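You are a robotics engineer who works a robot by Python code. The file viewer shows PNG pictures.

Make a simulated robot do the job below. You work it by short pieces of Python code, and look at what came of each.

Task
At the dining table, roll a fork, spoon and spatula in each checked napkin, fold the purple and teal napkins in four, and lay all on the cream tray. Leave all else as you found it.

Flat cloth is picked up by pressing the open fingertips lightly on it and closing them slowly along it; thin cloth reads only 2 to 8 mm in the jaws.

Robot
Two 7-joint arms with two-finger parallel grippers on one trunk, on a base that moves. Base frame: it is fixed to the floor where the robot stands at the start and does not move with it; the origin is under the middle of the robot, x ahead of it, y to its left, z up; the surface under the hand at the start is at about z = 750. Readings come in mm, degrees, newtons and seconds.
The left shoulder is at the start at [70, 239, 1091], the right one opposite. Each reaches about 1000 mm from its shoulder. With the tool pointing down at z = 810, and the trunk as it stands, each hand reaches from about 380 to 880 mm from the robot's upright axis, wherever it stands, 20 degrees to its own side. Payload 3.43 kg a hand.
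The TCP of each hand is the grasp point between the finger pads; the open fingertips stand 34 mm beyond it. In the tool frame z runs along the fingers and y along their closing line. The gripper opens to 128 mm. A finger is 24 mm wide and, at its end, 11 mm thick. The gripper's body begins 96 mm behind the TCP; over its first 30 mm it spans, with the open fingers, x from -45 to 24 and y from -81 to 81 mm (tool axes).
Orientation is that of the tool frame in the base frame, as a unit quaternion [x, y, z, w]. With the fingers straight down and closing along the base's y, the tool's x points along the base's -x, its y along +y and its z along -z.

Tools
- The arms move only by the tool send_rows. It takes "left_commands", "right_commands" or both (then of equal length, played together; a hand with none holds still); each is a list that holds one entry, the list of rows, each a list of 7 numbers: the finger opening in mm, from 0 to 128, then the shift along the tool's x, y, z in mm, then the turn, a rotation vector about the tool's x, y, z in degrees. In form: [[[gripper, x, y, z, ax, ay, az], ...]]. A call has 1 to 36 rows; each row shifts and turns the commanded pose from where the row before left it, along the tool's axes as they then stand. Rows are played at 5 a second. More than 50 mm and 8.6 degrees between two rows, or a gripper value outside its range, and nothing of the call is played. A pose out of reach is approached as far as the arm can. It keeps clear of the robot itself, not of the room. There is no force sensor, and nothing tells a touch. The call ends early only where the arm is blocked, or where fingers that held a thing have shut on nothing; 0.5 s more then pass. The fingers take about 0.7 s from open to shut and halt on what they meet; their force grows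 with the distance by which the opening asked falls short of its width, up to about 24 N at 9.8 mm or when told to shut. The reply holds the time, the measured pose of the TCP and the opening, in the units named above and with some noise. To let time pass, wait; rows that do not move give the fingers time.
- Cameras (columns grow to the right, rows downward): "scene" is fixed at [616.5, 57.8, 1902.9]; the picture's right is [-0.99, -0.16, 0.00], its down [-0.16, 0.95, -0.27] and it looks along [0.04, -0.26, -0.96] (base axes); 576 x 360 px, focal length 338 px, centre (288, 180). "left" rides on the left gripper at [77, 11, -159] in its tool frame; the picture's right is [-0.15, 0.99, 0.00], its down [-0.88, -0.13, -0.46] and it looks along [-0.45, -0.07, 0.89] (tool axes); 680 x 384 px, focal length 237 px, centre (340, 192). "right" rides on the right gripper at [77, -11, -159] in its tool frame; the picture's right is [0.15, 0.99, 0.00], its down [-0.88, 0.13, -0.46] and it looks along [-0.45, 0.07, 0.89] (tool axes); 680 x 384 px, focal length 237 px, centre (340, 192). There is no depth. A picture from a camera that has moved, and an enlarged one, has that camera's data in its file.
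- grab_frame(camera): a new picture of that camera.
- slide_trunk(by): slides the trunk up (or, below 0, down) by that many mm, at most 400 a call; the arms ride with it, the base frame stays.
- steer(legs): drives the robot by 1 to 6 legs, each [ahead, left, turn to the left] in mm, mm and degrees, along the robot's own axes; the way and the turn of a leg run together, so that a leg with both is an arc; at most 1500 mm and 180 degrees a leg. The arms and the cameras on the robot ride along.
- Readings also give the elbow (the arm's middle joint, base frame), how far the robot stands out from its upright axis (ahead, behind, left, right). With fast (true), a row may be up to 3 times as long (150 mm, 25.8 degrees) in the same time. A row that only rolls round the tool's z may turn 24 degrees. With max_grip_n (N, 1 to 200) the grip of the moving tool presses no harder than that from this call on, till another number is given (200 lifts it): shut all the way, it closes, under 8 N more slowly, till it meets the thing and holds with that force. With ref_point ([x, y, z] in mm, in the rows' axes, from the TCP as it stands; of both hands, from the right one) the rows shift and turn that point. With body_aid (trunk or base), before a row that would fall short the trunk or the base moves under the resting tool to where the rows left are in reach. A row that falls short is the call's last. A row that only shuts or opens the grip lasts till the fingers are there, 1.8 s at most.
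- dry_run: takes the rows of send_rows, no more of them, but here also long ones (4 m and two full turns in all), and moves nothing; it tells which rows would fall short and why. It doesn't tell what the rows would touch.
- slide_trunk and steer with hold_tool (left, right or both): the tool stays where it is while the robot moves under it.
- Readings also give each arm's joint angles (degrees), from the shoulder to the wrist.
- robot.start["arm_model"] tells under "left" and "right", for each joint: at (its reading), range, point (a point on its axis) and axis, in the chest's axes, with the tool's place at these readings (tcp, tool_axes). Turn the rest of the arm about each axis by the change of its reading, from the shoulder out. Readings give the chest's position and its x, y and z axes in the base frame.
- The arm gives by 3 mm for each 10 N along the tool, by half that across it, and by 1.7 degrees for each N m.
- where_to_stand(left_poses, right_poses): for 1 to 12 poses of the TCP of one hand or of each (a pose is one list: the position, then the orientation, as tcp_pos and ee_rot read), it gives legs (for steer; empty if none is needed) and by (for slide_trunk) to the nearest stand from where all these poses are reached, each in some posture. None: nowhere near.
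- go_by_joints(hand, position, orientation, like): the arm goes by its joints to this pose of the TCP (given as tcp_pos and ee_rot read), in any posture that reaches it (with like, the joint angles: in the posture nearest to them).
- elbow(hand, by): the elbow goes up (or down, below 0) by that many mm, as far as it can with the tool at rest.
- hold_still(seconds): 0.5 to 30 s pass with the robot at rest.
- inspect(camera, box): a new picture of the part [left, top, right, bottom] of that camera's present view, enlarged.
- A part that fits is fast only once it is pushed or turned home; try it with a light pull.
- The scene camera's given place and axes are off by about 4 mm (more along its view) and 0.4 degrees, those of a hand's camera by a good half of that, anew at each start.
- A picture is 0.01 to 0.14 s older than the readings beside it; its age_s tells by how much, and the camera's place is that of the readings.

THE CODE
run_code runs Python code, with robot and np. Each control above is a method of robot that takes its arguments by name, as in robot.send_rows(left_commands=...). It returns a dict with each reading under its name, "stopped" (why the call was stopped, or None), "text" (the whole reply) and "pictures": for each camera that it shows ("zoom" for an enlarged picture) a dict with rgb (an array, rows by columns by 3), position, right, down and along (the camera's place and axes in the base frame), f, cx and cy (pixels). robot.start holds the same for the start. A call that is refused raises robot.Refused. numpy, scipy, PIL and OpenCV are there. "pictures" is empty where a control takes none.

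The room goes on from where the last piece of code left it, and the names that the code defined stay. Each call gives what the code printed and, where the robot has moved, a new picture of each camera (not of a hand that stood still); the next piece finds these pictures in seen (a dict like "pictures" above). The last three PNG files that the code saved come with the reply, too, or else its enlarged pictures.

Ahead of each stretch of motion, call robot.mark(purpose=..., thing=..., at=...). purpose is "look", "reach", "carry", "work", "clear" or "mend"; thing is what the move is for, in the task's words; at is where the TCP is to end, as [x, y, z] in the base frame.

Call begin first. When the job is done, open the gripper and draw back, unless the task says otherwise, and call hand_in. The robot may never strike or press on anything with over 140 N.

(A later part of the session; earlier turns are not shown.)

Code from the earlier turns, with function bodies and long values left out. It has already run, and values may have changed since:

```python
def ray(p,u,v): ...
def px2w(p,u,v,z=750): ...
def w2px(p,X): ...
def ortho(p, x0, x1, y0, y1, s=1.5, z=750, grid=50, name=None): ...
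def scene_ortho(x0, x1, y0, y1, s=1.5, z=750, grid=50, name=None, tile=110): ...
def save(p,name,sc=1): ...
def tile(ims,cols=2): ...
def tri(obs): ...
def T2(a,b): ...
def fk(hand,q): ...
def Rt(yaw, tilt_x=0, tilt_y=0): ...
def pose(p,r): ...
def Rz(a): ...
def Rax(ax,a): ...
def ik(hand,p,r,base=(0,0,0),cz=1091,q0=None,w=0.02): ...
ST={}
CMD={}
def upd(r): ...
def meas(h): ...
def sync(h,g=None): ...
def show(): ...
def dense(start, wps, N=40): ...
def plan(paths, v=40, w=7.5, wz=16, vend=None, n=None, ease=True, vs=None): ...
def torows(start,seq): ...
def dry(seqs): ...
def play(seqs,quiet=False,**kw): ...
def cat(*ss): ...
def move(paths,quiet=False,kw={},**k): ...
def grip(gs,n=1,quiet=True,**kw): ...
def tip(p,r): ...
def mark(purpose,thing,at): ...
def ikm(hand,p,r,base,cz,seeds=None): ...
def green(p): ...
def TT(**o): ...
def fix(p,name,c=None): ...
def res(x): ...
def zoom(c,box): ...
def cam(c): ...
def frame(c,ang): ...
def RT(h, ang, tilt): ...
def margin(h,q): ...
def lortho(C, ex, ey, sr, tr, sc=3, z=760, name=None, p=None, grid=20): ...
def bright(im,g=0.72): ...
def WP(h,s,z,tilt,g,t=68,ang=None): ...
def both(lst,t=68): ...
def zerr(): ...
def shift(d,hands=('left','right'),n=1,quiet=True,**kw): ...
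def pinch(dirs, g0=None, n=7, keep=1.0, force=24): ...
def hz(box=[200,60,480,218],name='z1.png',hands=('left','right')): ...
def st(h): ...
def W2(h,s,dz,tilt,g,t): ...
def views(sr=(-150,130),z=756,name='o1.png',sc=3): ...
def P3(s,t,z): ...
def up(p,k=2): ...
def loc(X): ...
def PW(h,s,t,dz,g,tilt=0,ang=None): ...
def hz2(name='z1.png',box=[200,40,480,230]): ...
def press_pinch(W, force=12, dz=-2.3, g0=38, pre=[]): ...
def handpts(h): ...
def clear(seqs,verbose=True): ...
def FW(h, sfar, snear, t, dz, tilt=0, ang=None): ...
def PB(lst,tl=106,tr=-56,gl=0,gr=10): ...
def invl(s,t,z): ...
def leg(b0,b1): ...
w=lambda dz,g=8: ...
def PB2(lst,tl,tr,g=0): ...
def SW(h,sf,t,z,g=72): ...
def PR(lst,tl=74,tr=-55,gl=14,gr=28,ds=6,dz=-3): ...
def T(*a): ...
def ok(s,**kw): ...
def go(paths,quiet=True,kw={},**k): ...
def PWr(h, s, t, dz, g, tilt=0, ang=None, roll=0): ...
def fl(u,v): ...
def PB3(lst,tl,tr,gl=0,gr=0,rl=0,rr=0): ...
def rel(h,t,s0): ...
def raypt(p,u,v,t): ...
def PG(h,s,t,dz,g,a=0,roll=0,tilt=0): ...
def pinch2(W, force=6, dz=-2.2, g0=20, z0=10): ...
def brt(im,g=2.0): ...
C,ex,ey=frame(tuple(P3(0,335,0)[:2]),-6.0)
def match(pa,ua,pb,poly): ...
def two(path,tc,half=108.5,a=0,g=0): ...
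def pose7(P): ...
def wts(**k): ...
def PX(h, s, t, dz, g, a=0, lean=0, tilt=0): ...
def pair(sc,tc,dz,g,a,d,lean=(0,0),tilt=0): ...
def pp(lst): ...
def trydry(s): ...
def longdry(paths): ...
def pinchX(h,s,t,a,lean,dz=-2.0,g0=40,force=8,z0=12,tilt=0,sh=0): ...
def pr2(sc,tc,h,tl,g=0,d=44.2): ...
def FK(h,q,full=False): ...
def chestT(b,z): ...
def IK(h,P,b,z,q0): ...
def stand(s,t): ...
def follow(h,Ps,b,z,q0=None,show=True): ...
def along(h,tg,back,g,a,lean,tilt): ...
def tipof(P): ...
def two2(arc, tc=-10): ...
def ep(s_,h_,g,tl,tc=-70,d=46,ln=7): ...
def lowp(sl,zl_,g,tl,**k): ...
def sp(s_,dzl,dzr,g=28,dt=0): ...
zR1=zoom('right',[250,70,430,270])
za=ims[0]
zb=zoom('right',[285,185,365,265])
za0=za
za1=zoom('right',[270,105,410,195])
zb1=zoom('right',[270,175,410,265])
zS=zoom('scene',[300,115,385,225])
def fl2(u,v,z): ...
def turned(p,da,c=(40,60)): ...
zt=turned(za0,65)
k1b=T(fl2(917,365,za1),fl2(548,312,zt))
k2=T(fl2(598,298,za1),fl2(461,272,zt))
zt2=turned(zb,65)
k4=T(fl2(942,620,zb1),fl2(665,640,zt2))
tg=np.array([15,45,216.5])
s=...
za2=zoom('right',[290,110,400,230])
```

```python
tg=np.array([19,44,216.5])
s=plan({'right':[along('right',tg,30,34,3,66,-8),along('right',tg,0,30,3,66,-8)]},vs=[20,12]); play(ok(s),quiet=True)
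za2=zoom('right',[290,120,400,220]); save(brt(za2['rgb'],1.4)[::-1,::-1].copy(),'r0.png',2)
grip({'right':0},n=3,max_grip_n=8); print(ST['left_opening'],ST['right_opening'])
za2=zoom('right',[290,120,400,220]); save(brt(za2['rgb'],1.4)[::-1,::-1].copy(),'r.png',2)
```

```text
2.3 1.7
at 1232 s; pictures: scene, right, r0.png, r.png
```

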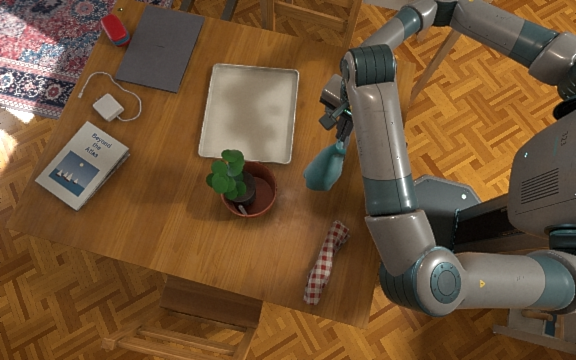

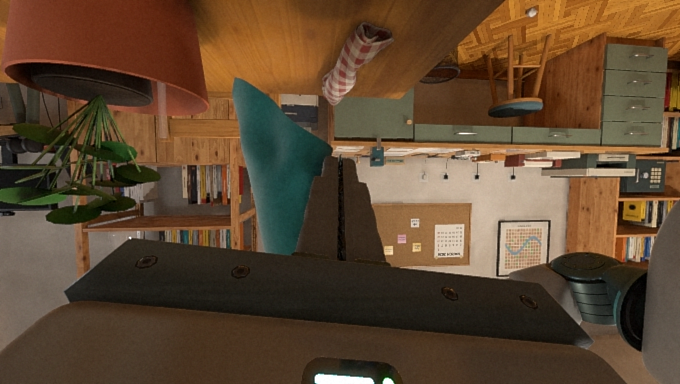

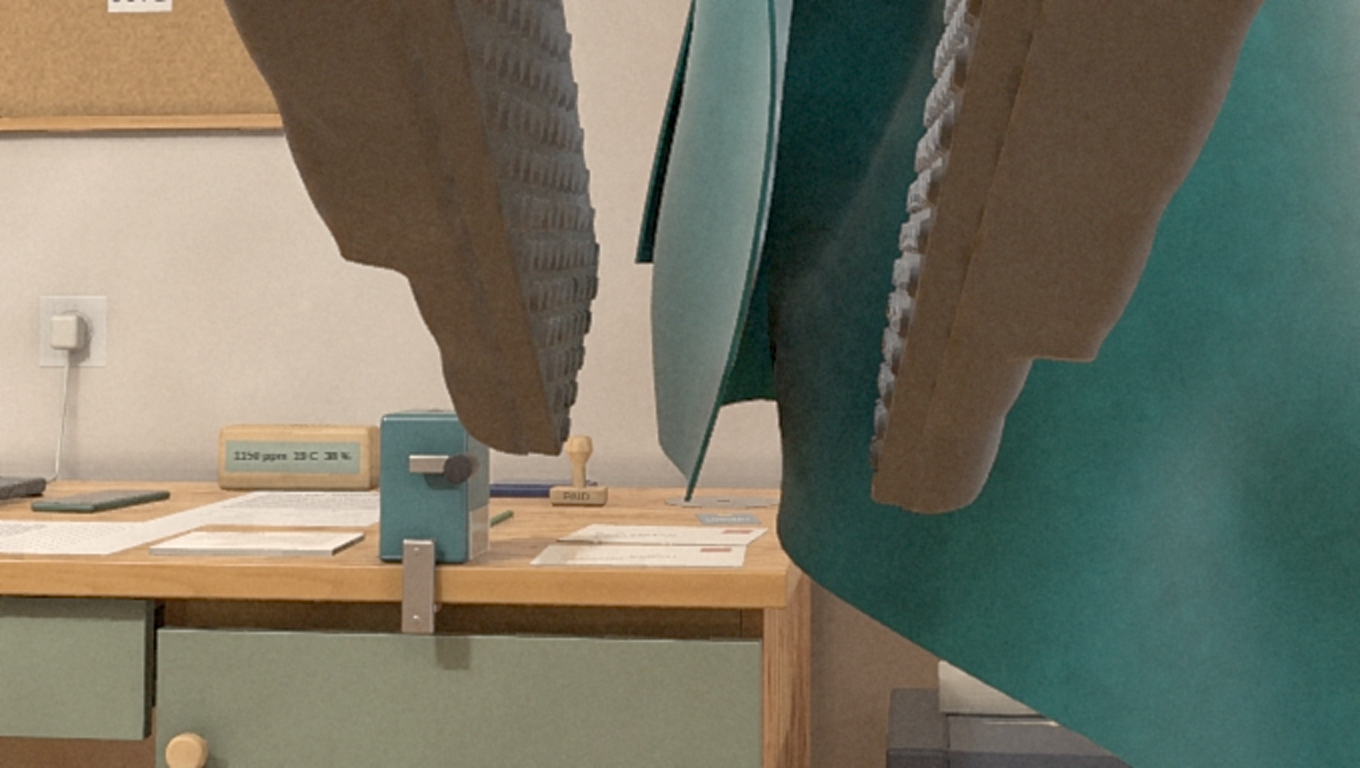

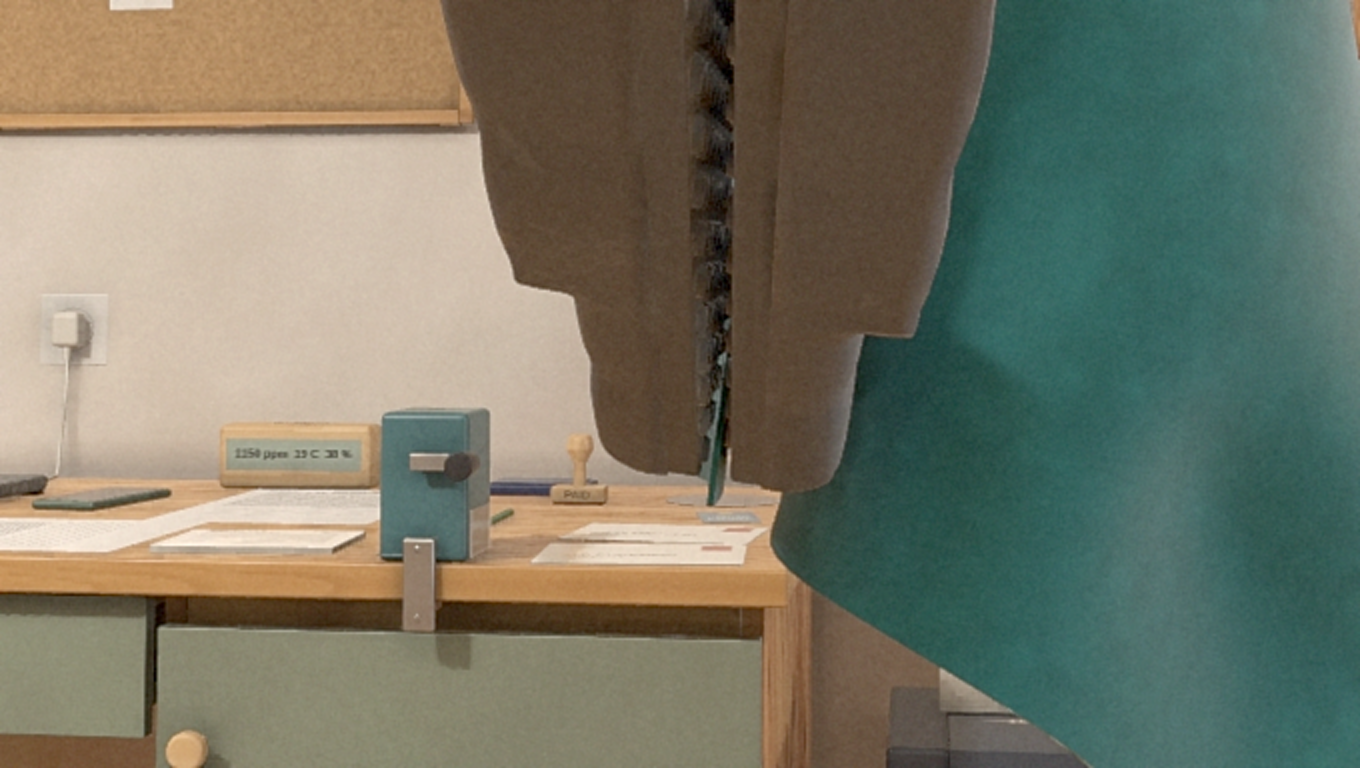

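```python
mark('work','teal napkin',P3(110,45,750+34+270))
pl=[PX('left',50,82,390,0,-32),PX('left',70,118,350,0,-55),PX('left',95,138,305,0,-78),PX('left',110,140,272,0,-90)]
pr=[PX('right',28,2,218,0,3,58,-6),PX('right',55,-28,228,0,2,42,-4),PX('right',90,-47,252,0,1,20,-1),PX('right',110,-52,270,0,0,4,0)]
s=plan({'left':pl,'right':pr},v=28)
print([round(np.linalg.norm(tipof(a)-tipof(b))) for a,b in zip(s['left'],s['right'])]); clear(s); play(ok(s),quiet=True)
print(ST['left_opening'],ST['right_opening'])
pL=cam('left'); save(brt(pL['rgb'],1.3),'l.png',2); save(brt(zoom('right',[220,60,460,240])['rgb'],1.2),'r.png',2)
save(brt(zoom('scene',[260,90,370,220])['rgb'],1.2),'z.png',2)
```

```text
[196, 194, 193, 193, 193, 193, 194, 194, 192, 192, 192]
{'left': {'pot': 162, 'leaves': 138, 'body_z': 404}, 'right': {'pot': 187, 'leaves': 185, 'body_z': 198}}
2.3 1.7
at 1236 s; pictures: scene, right, left, l.png, r.png, z.png
```

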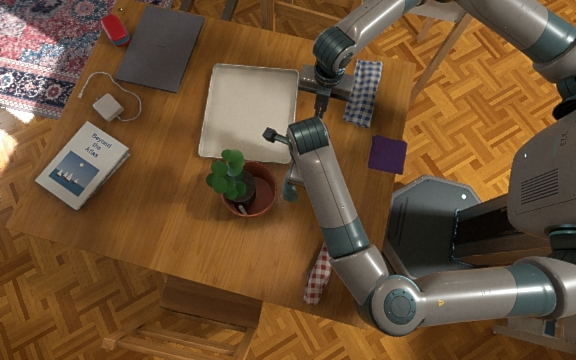

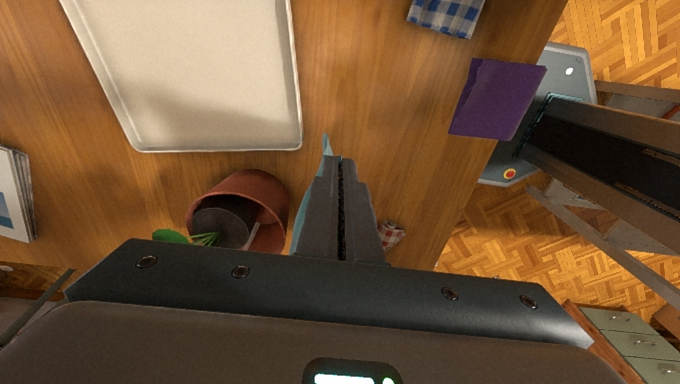

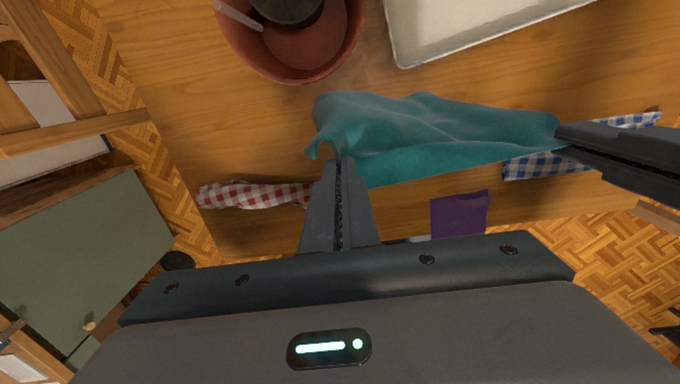

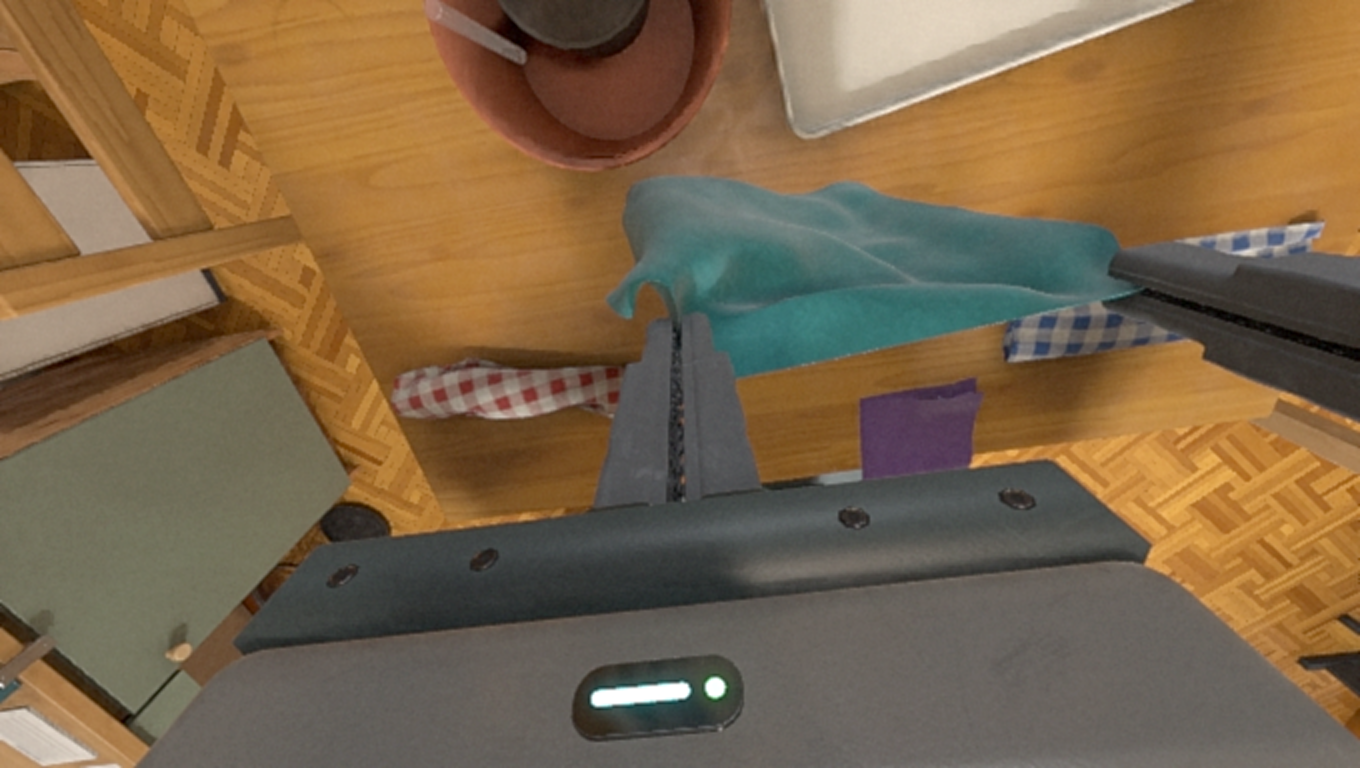

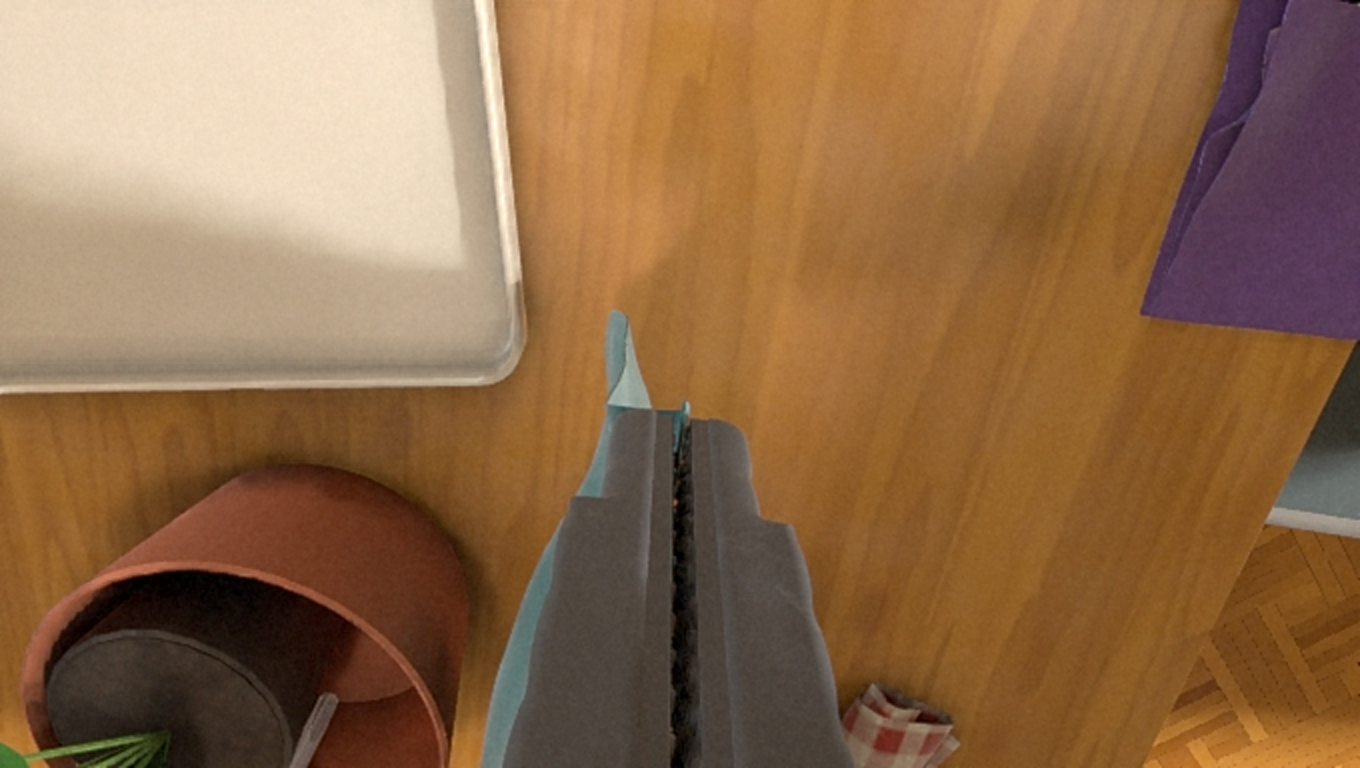

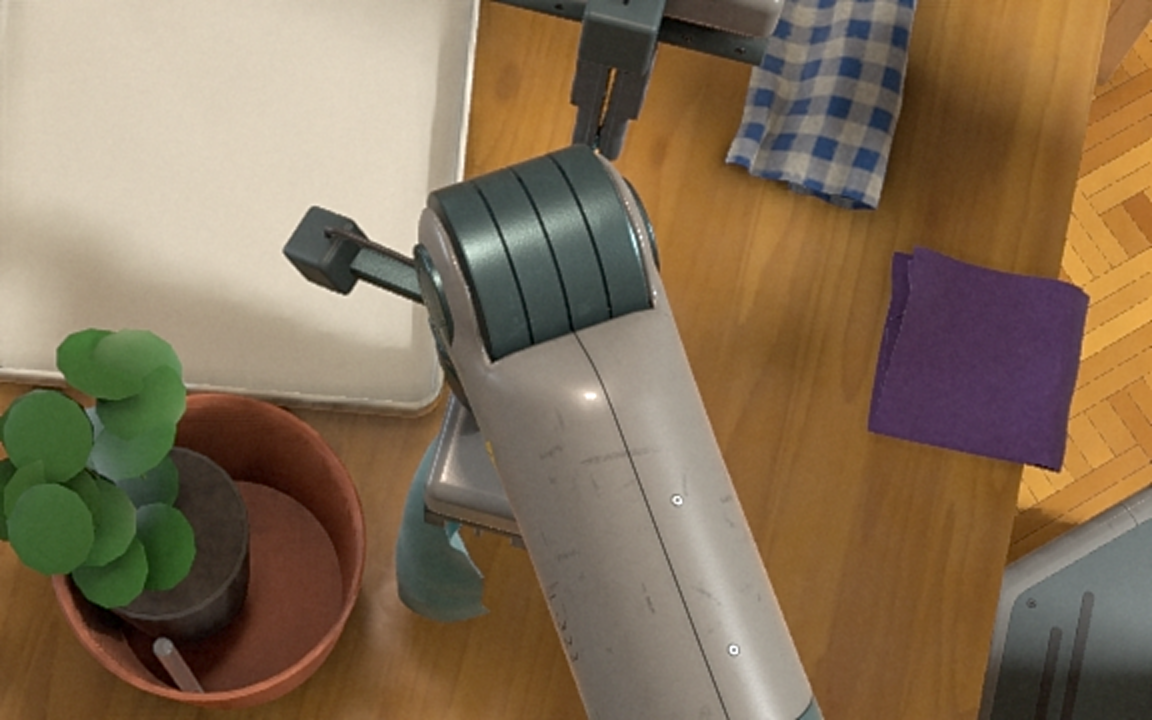

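```python
mark('work','teal napkin',P3(-75,45,750+34+16))
def tw(s_,h_,tl,tc): return {'left':PX('left',s_,tc+96,h_+2,0,-90,-tl*0.6),'right':PX('right',s_,tc-96,h_,0,0,3,tl)}
K=[tw(128,240,0,72),tw(116,218,3,58),tw(82,186,8,46),tw(40,142,14,42)]
s=plan(pp(K),v=18); clear(s); play(ok(s),quiet=True)
pL=cam('left'); save(brt(pL['rgb'],1.3),'l.png',2); save(brt(zoom('right',[180,60,460,260])['rgb'],1.2),'r.png',2)
save(brt(zoom('scene',[260,110,370,230])['rgb'],1.2),'z.png',2)
```

```text
{'left': {'pot': 106, 'leaves': 117, 'body_z': 267}, 'right': {'pot': 170, 'leaves': 149, 'body_z': 245}}
at 1240 s; pictures: scene, right, left, l.png, r.png, z.png
```

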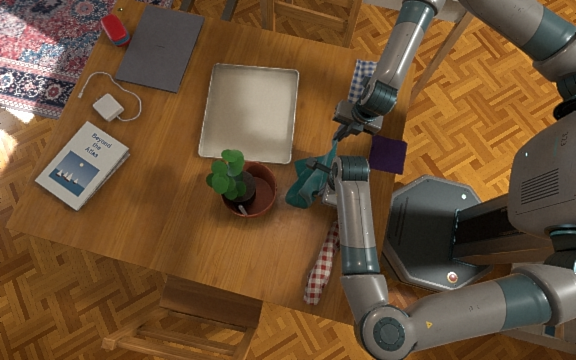

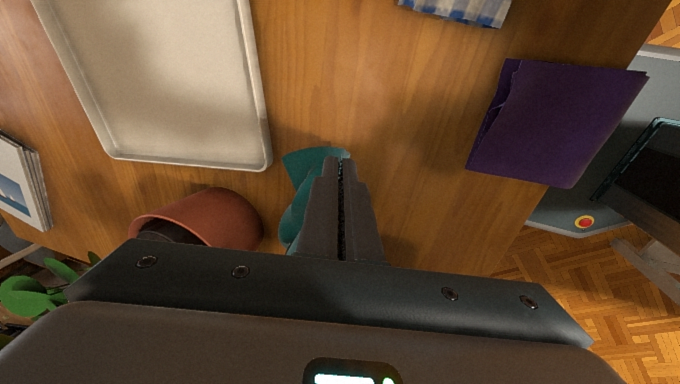

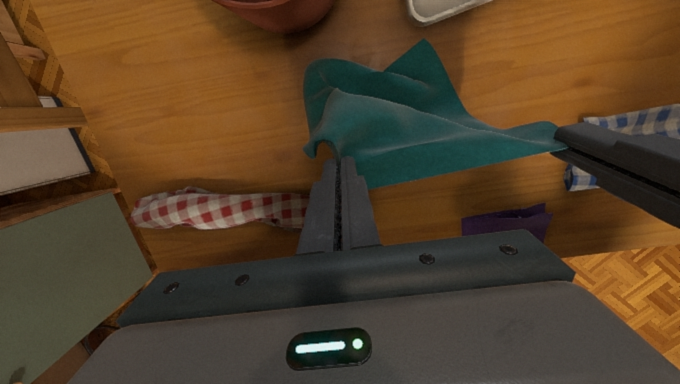

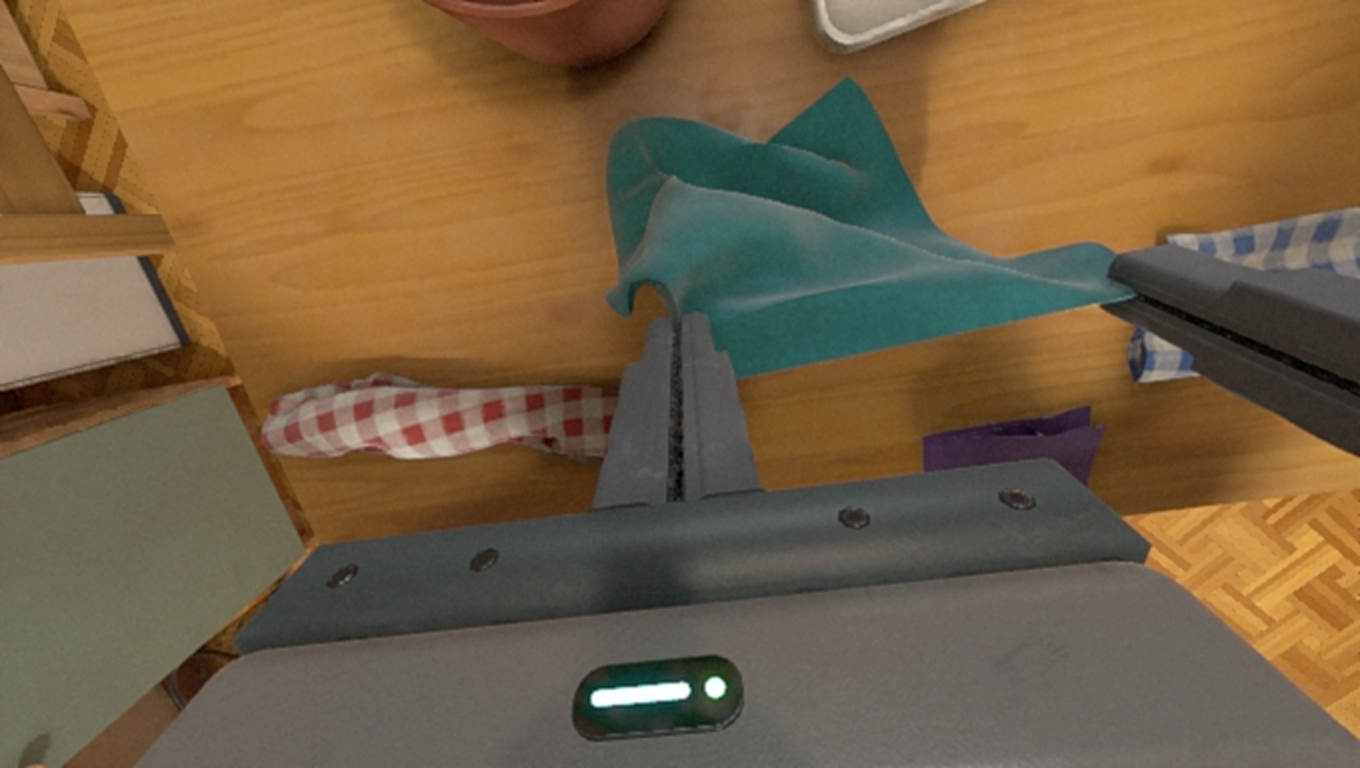

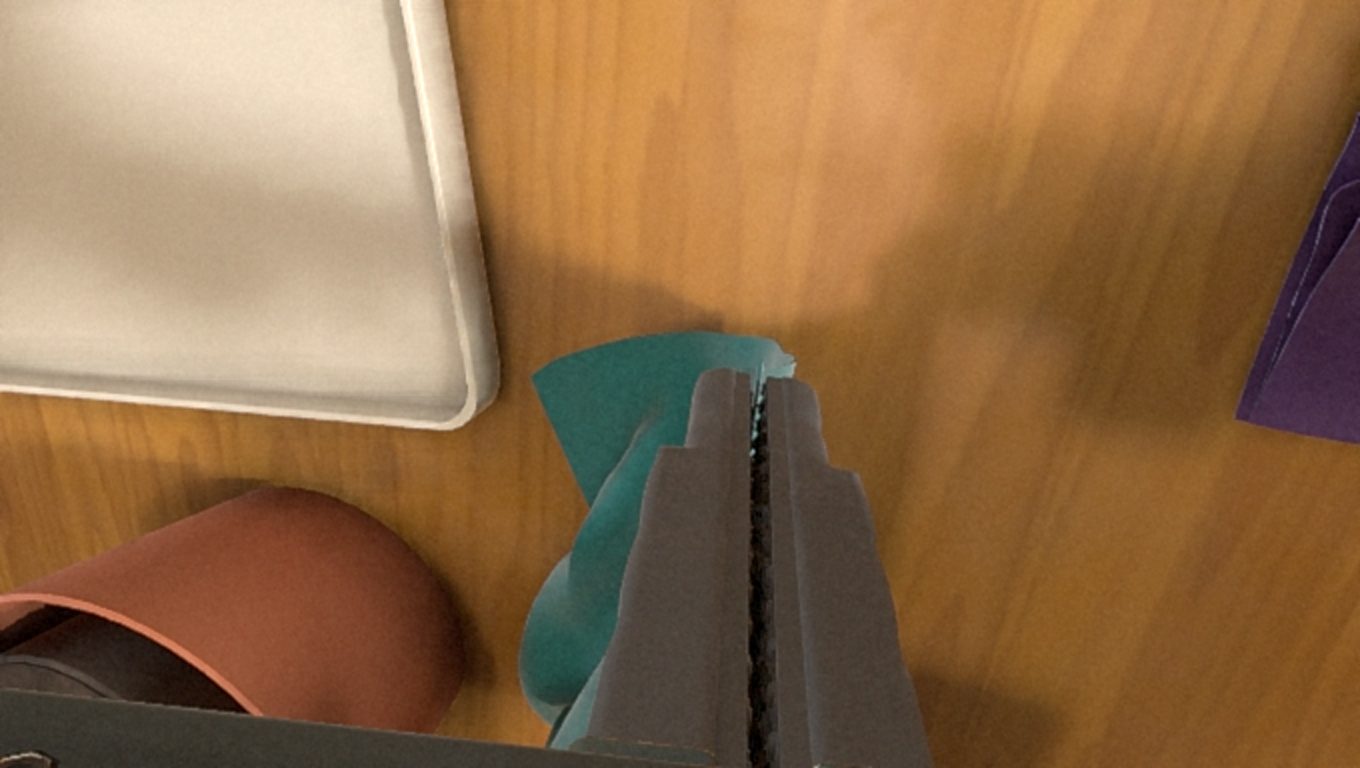

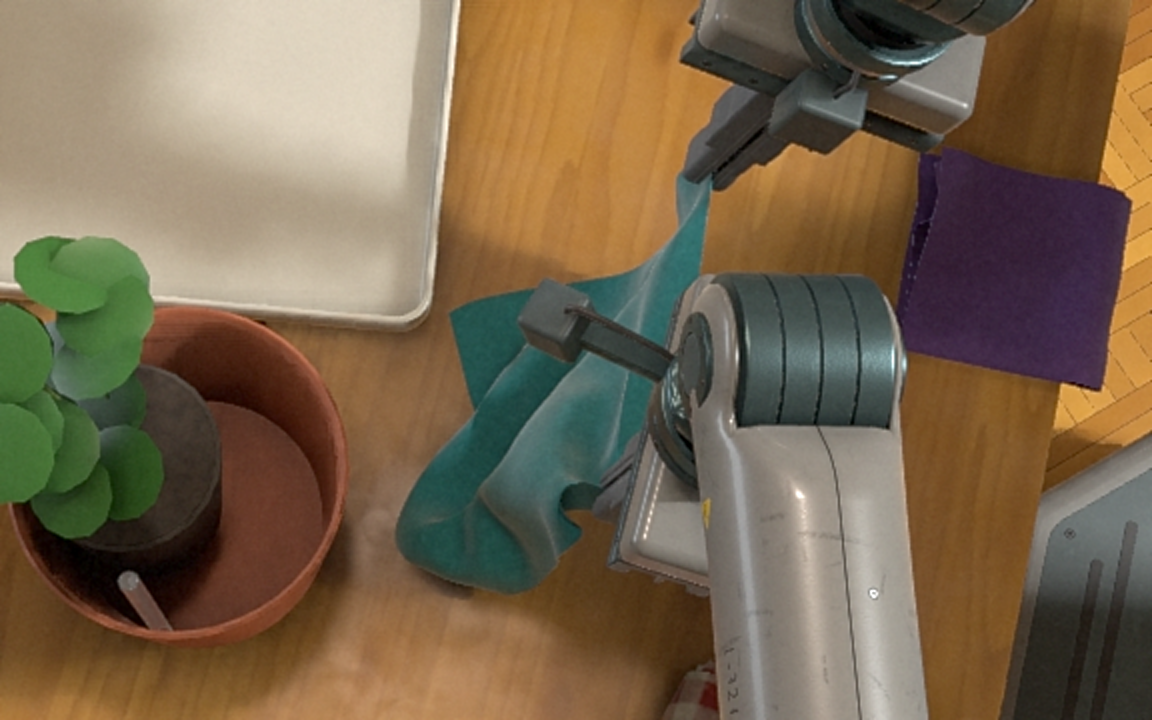

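```python
mark('mend','teal napkin',P3(50,0,750+34+390))
pl=[PX('left',50,136,190,0,-80,0),PX('left',52,128,225,0,-45,14),PX('left',50,98,240,0,-15,36)]
pr=[PX('right',50,-52,215,0,0,2,5),PX('right',50,-38,315,0,0,0,0),PX('right',50,0,395,0,0,-6,0)]
s=plan({'left':pl,'right':pr},v=28)
print([round(np.linalg.norm(tipof(a)-tipof(b))) for a,b in zip(s['left'],s['right'])]); clear(s); play(ok(s),quiet=True)
save(brt(zoom('scene',[290,110,390,220])['rgb'],1.3),'z0.png',2)
s=plan({'left':[PX('left',50,100,240,44,-14,38)]},n=2); s2=plan({'left':[PX('left',50,100,240,44,-14,38)]},n=1)
play(ok(s),quiet=True,max_grip_n=20)
s=plan({'left':[PX('left',45,150,250,50,-6,54),PX('left',40,195,240,56,0,66)]},v=24); clear(s); play(ok(s),quiet=True)
robot.hold_still(seconds=0.8)
za=zoom('left',[260,90,420,265]); save(brt(za['rgb'],1.5)[::-1,::-1].copy(),'l.png',2)
zS=zoom('scene',[300,100,385,200]); save(brt(zS['rgb'],1.3),'z.png',2)
```

```text
[191, 190, 189, 189, 189, 188, 187, 187, 187, 185, 183, 181, 180, 181]
{'left': {'pot': 126, 'leaves': 116, 'body_z': 279}, 'right': {'pot': 202, 'leaves': 208, 'body_z': 264}}
{'left': {'pot': 149, 'leaves': 114, 'body_z': 219}}
at 1248 s; pictures: scene, right, left, z0.png, l.png, z.png
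```

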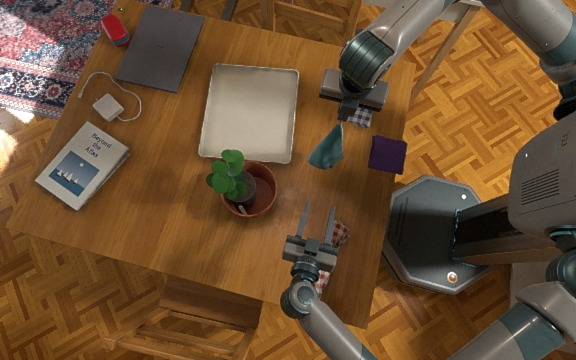

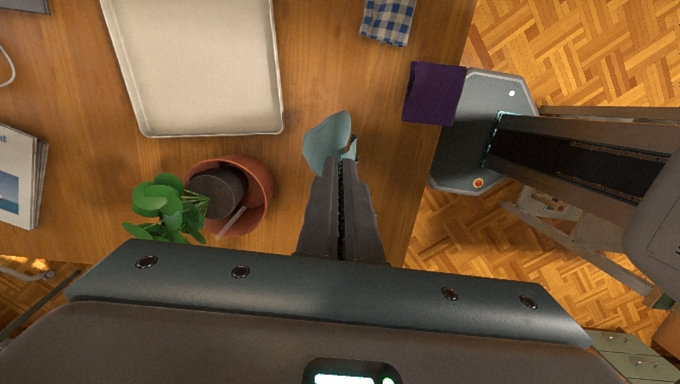

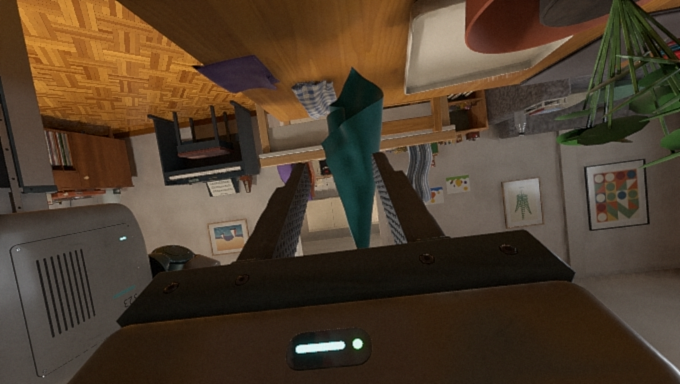

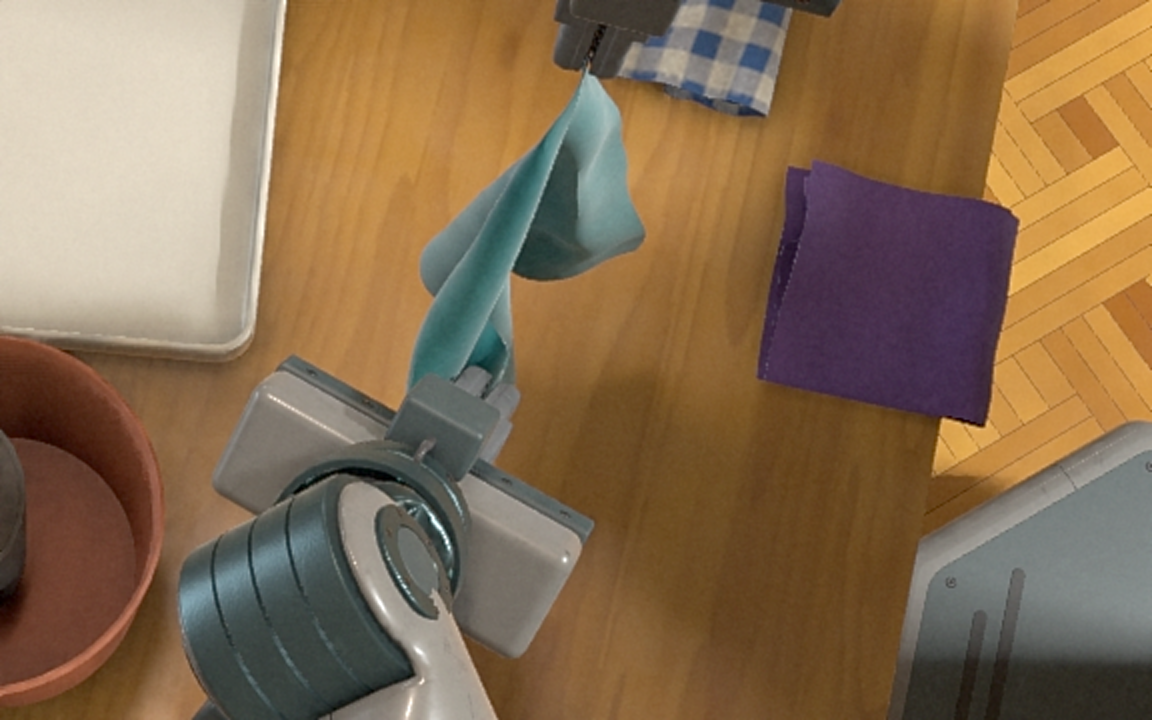

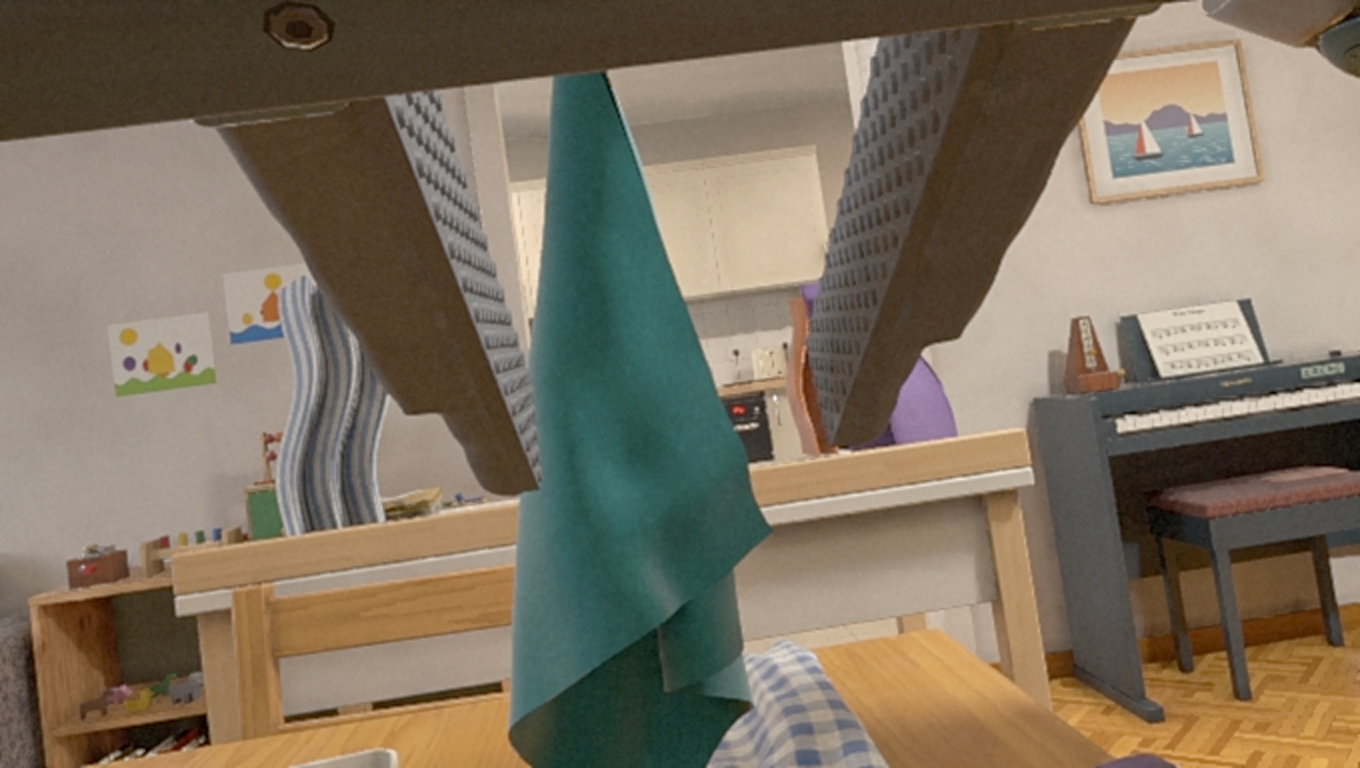

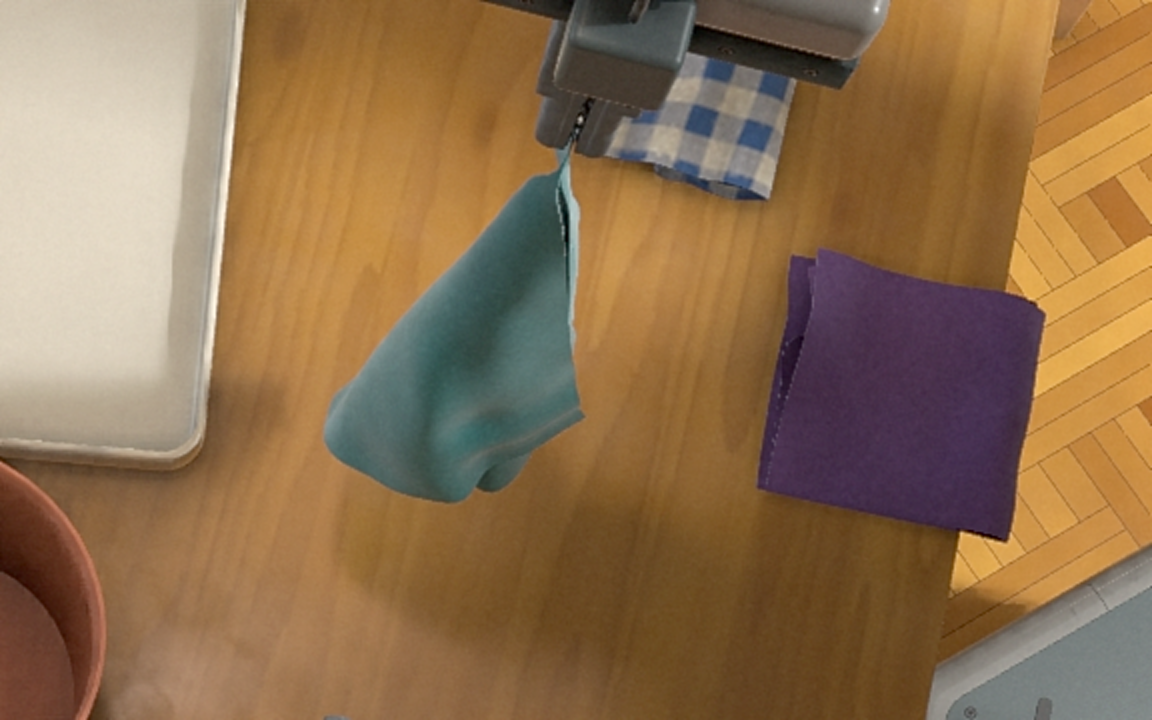

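```python
zRr=zoom('right',[290,100,380,180]); save(brt(zRr['rgb'],1.3),'r.png',2)
k1=T(fl2(771,530,za),(zS,584/2,416/2)); k2=T(fl2(682,605,za),(zS,490/2,470/2)); k3=T(fl2(690,310,za),(zS,566/2,290/2))
pl_=cam('left'); 
for t_ in (0,-20,20): print(raypt(pl_,352,67,t_))
```

```text
[  4.8  25.7 188.2] [0.4 0.4]
[ 39.1  53.9 172.7] [1.8 1.8]
[ 25.4   9.5 272.1] [4.4 4.4]
[73.08640461  0.         67.02412293]
[ 74.1020915  -20.          58.05159556]
[72.07071772 20.         75.9966503 ]
at 1249 s; pictures: r.png
```

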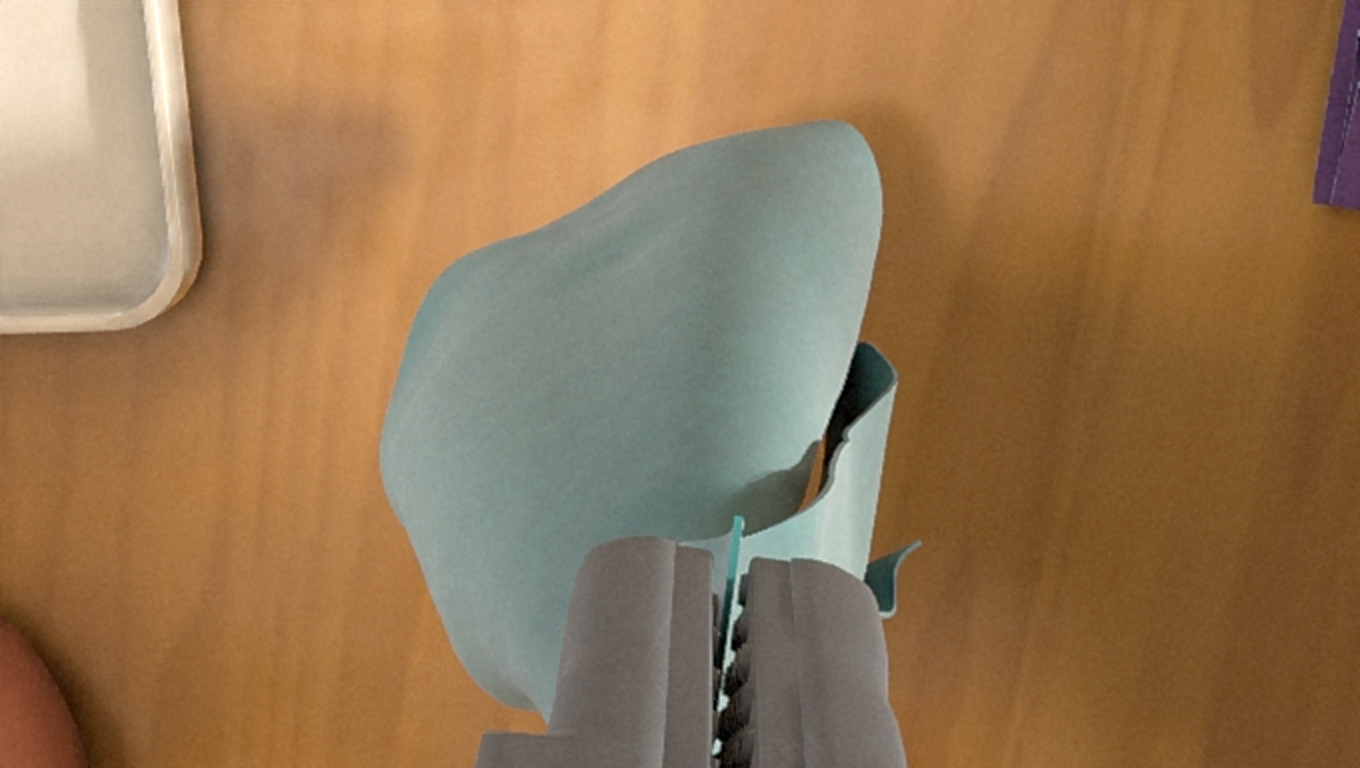

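```python
def rot(k,da,c=(50,0),c2=(60,0)):
    v=Rz(da).apply([k[0]-c[0],k[1]-c[1],0]); return np.array([c2[0]+v[0],c2[1]+v[1],k[2]])
kc=rot(k1,-95); kb=rot(k2,-95); ku=rot(k3,-95); u=(kb-kc)/np.linalg.norm(kb-kc); v=(np.array([60,0,395])-kc); v/=np.linalg.norm(v)
print(kc,kb,ku,u,v)
uh=u-v*(u@v); uh/=np.linalg.norm(uh); print(uh, np.degrees(np.arctan2(uh[1],uh[0]))+90, np.degrees(np.arcsin(uh[2])))
nrm=np.cross(uh,v); print('normal',nrm)
tg=kc+20*uh+8*v
A=33; LN=84
for tl in (-12,0,12): print(tl,loc(C+PX('left',0,0,0,0,A,LN,tl)[1].apply([0,1,0])+[0,0,750]*1)*1, (PX('left',0,0,0,0,A,LN,tl)[1].apply([0,1,0])@np.stack([ex,ey,[0,0,1]]).T).round(2))
```

```text
[ 89.54164331  42.78809777 188.2       ] [114.64489182   6.16082768 172.7       ] [ 71.6078809   23.67841002 272.1       ] [ 0.53375177 -0.7787785  -0.32956501] [-0.13853939 -0.20066037  0.96981558]
[ 0.51560396 -0.85069111 -0.10235815] 31.220057190883928 -5.874979721606685
normal [-0.84555272 -0.48586011 -0.22131551]
-12 [ 0.8  0.5 -0.2] [ 0.82  0.53 -0.21]
0 [0.8 0.5 0. ] [0.84 0.54 0.  ]
12 [0.8 0.5 0.2] [0.82 0.53 0.21]
at 1249 s; pictures: none, as the robot has not moved
```

```python
tg=np.array([98.7,24.2,194.]); A,LN,TL=31,84,12
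mark('reach','teal napkin',along('left',tg,0,36,A,LN,TL)[0])
s=plan({'right':[PX('right',55,0,395,0,-48,-6),PX('right',60,0,395,0,-95,-6)],'left':[along('left',tg,150,46,18,76,6),along('left',tg,72,38,A,LN,TL)]},v=22,wz=10); clear(s); play(ok(s),quiet=True)
robot.hold_still(seconds=0.8)
za2=zoom('left',[285,110,395,230]); save(brt(za2['rgb'],1.5)[::-1,::-1].copy(),'l.png',2)
for nm,k in (('corner',kc),('bottom',kb),('up',ku)):
    X=P3(k[0],k[1],750+k[2]); uv=w2px(za2,X[None])[0]; H_,W_=za2['rgb'].shape[:2]; print(nm,loc(X),round((W_-uv[0])*2),round((H_-uv[1])*2))
zS=zoom('scene',[290,110,360,190]); save(brt(zS['rgb'],1.3),'z.png',2)
```

```text
{'right': {'pot': 309, 'leaves': 232, 'body_z': 518}, 'left': {'pot': 125, 'leaves': 142, 'body_z': 119}}
corner [ 89.5  42.8 188.2] 690 549
bottom [114.6   6.2 172.7] 700 672
up [ 71.6  23.7 272.1] 660 93
at 1253 s; pictures: scene, right, left, l.png, z.png
```

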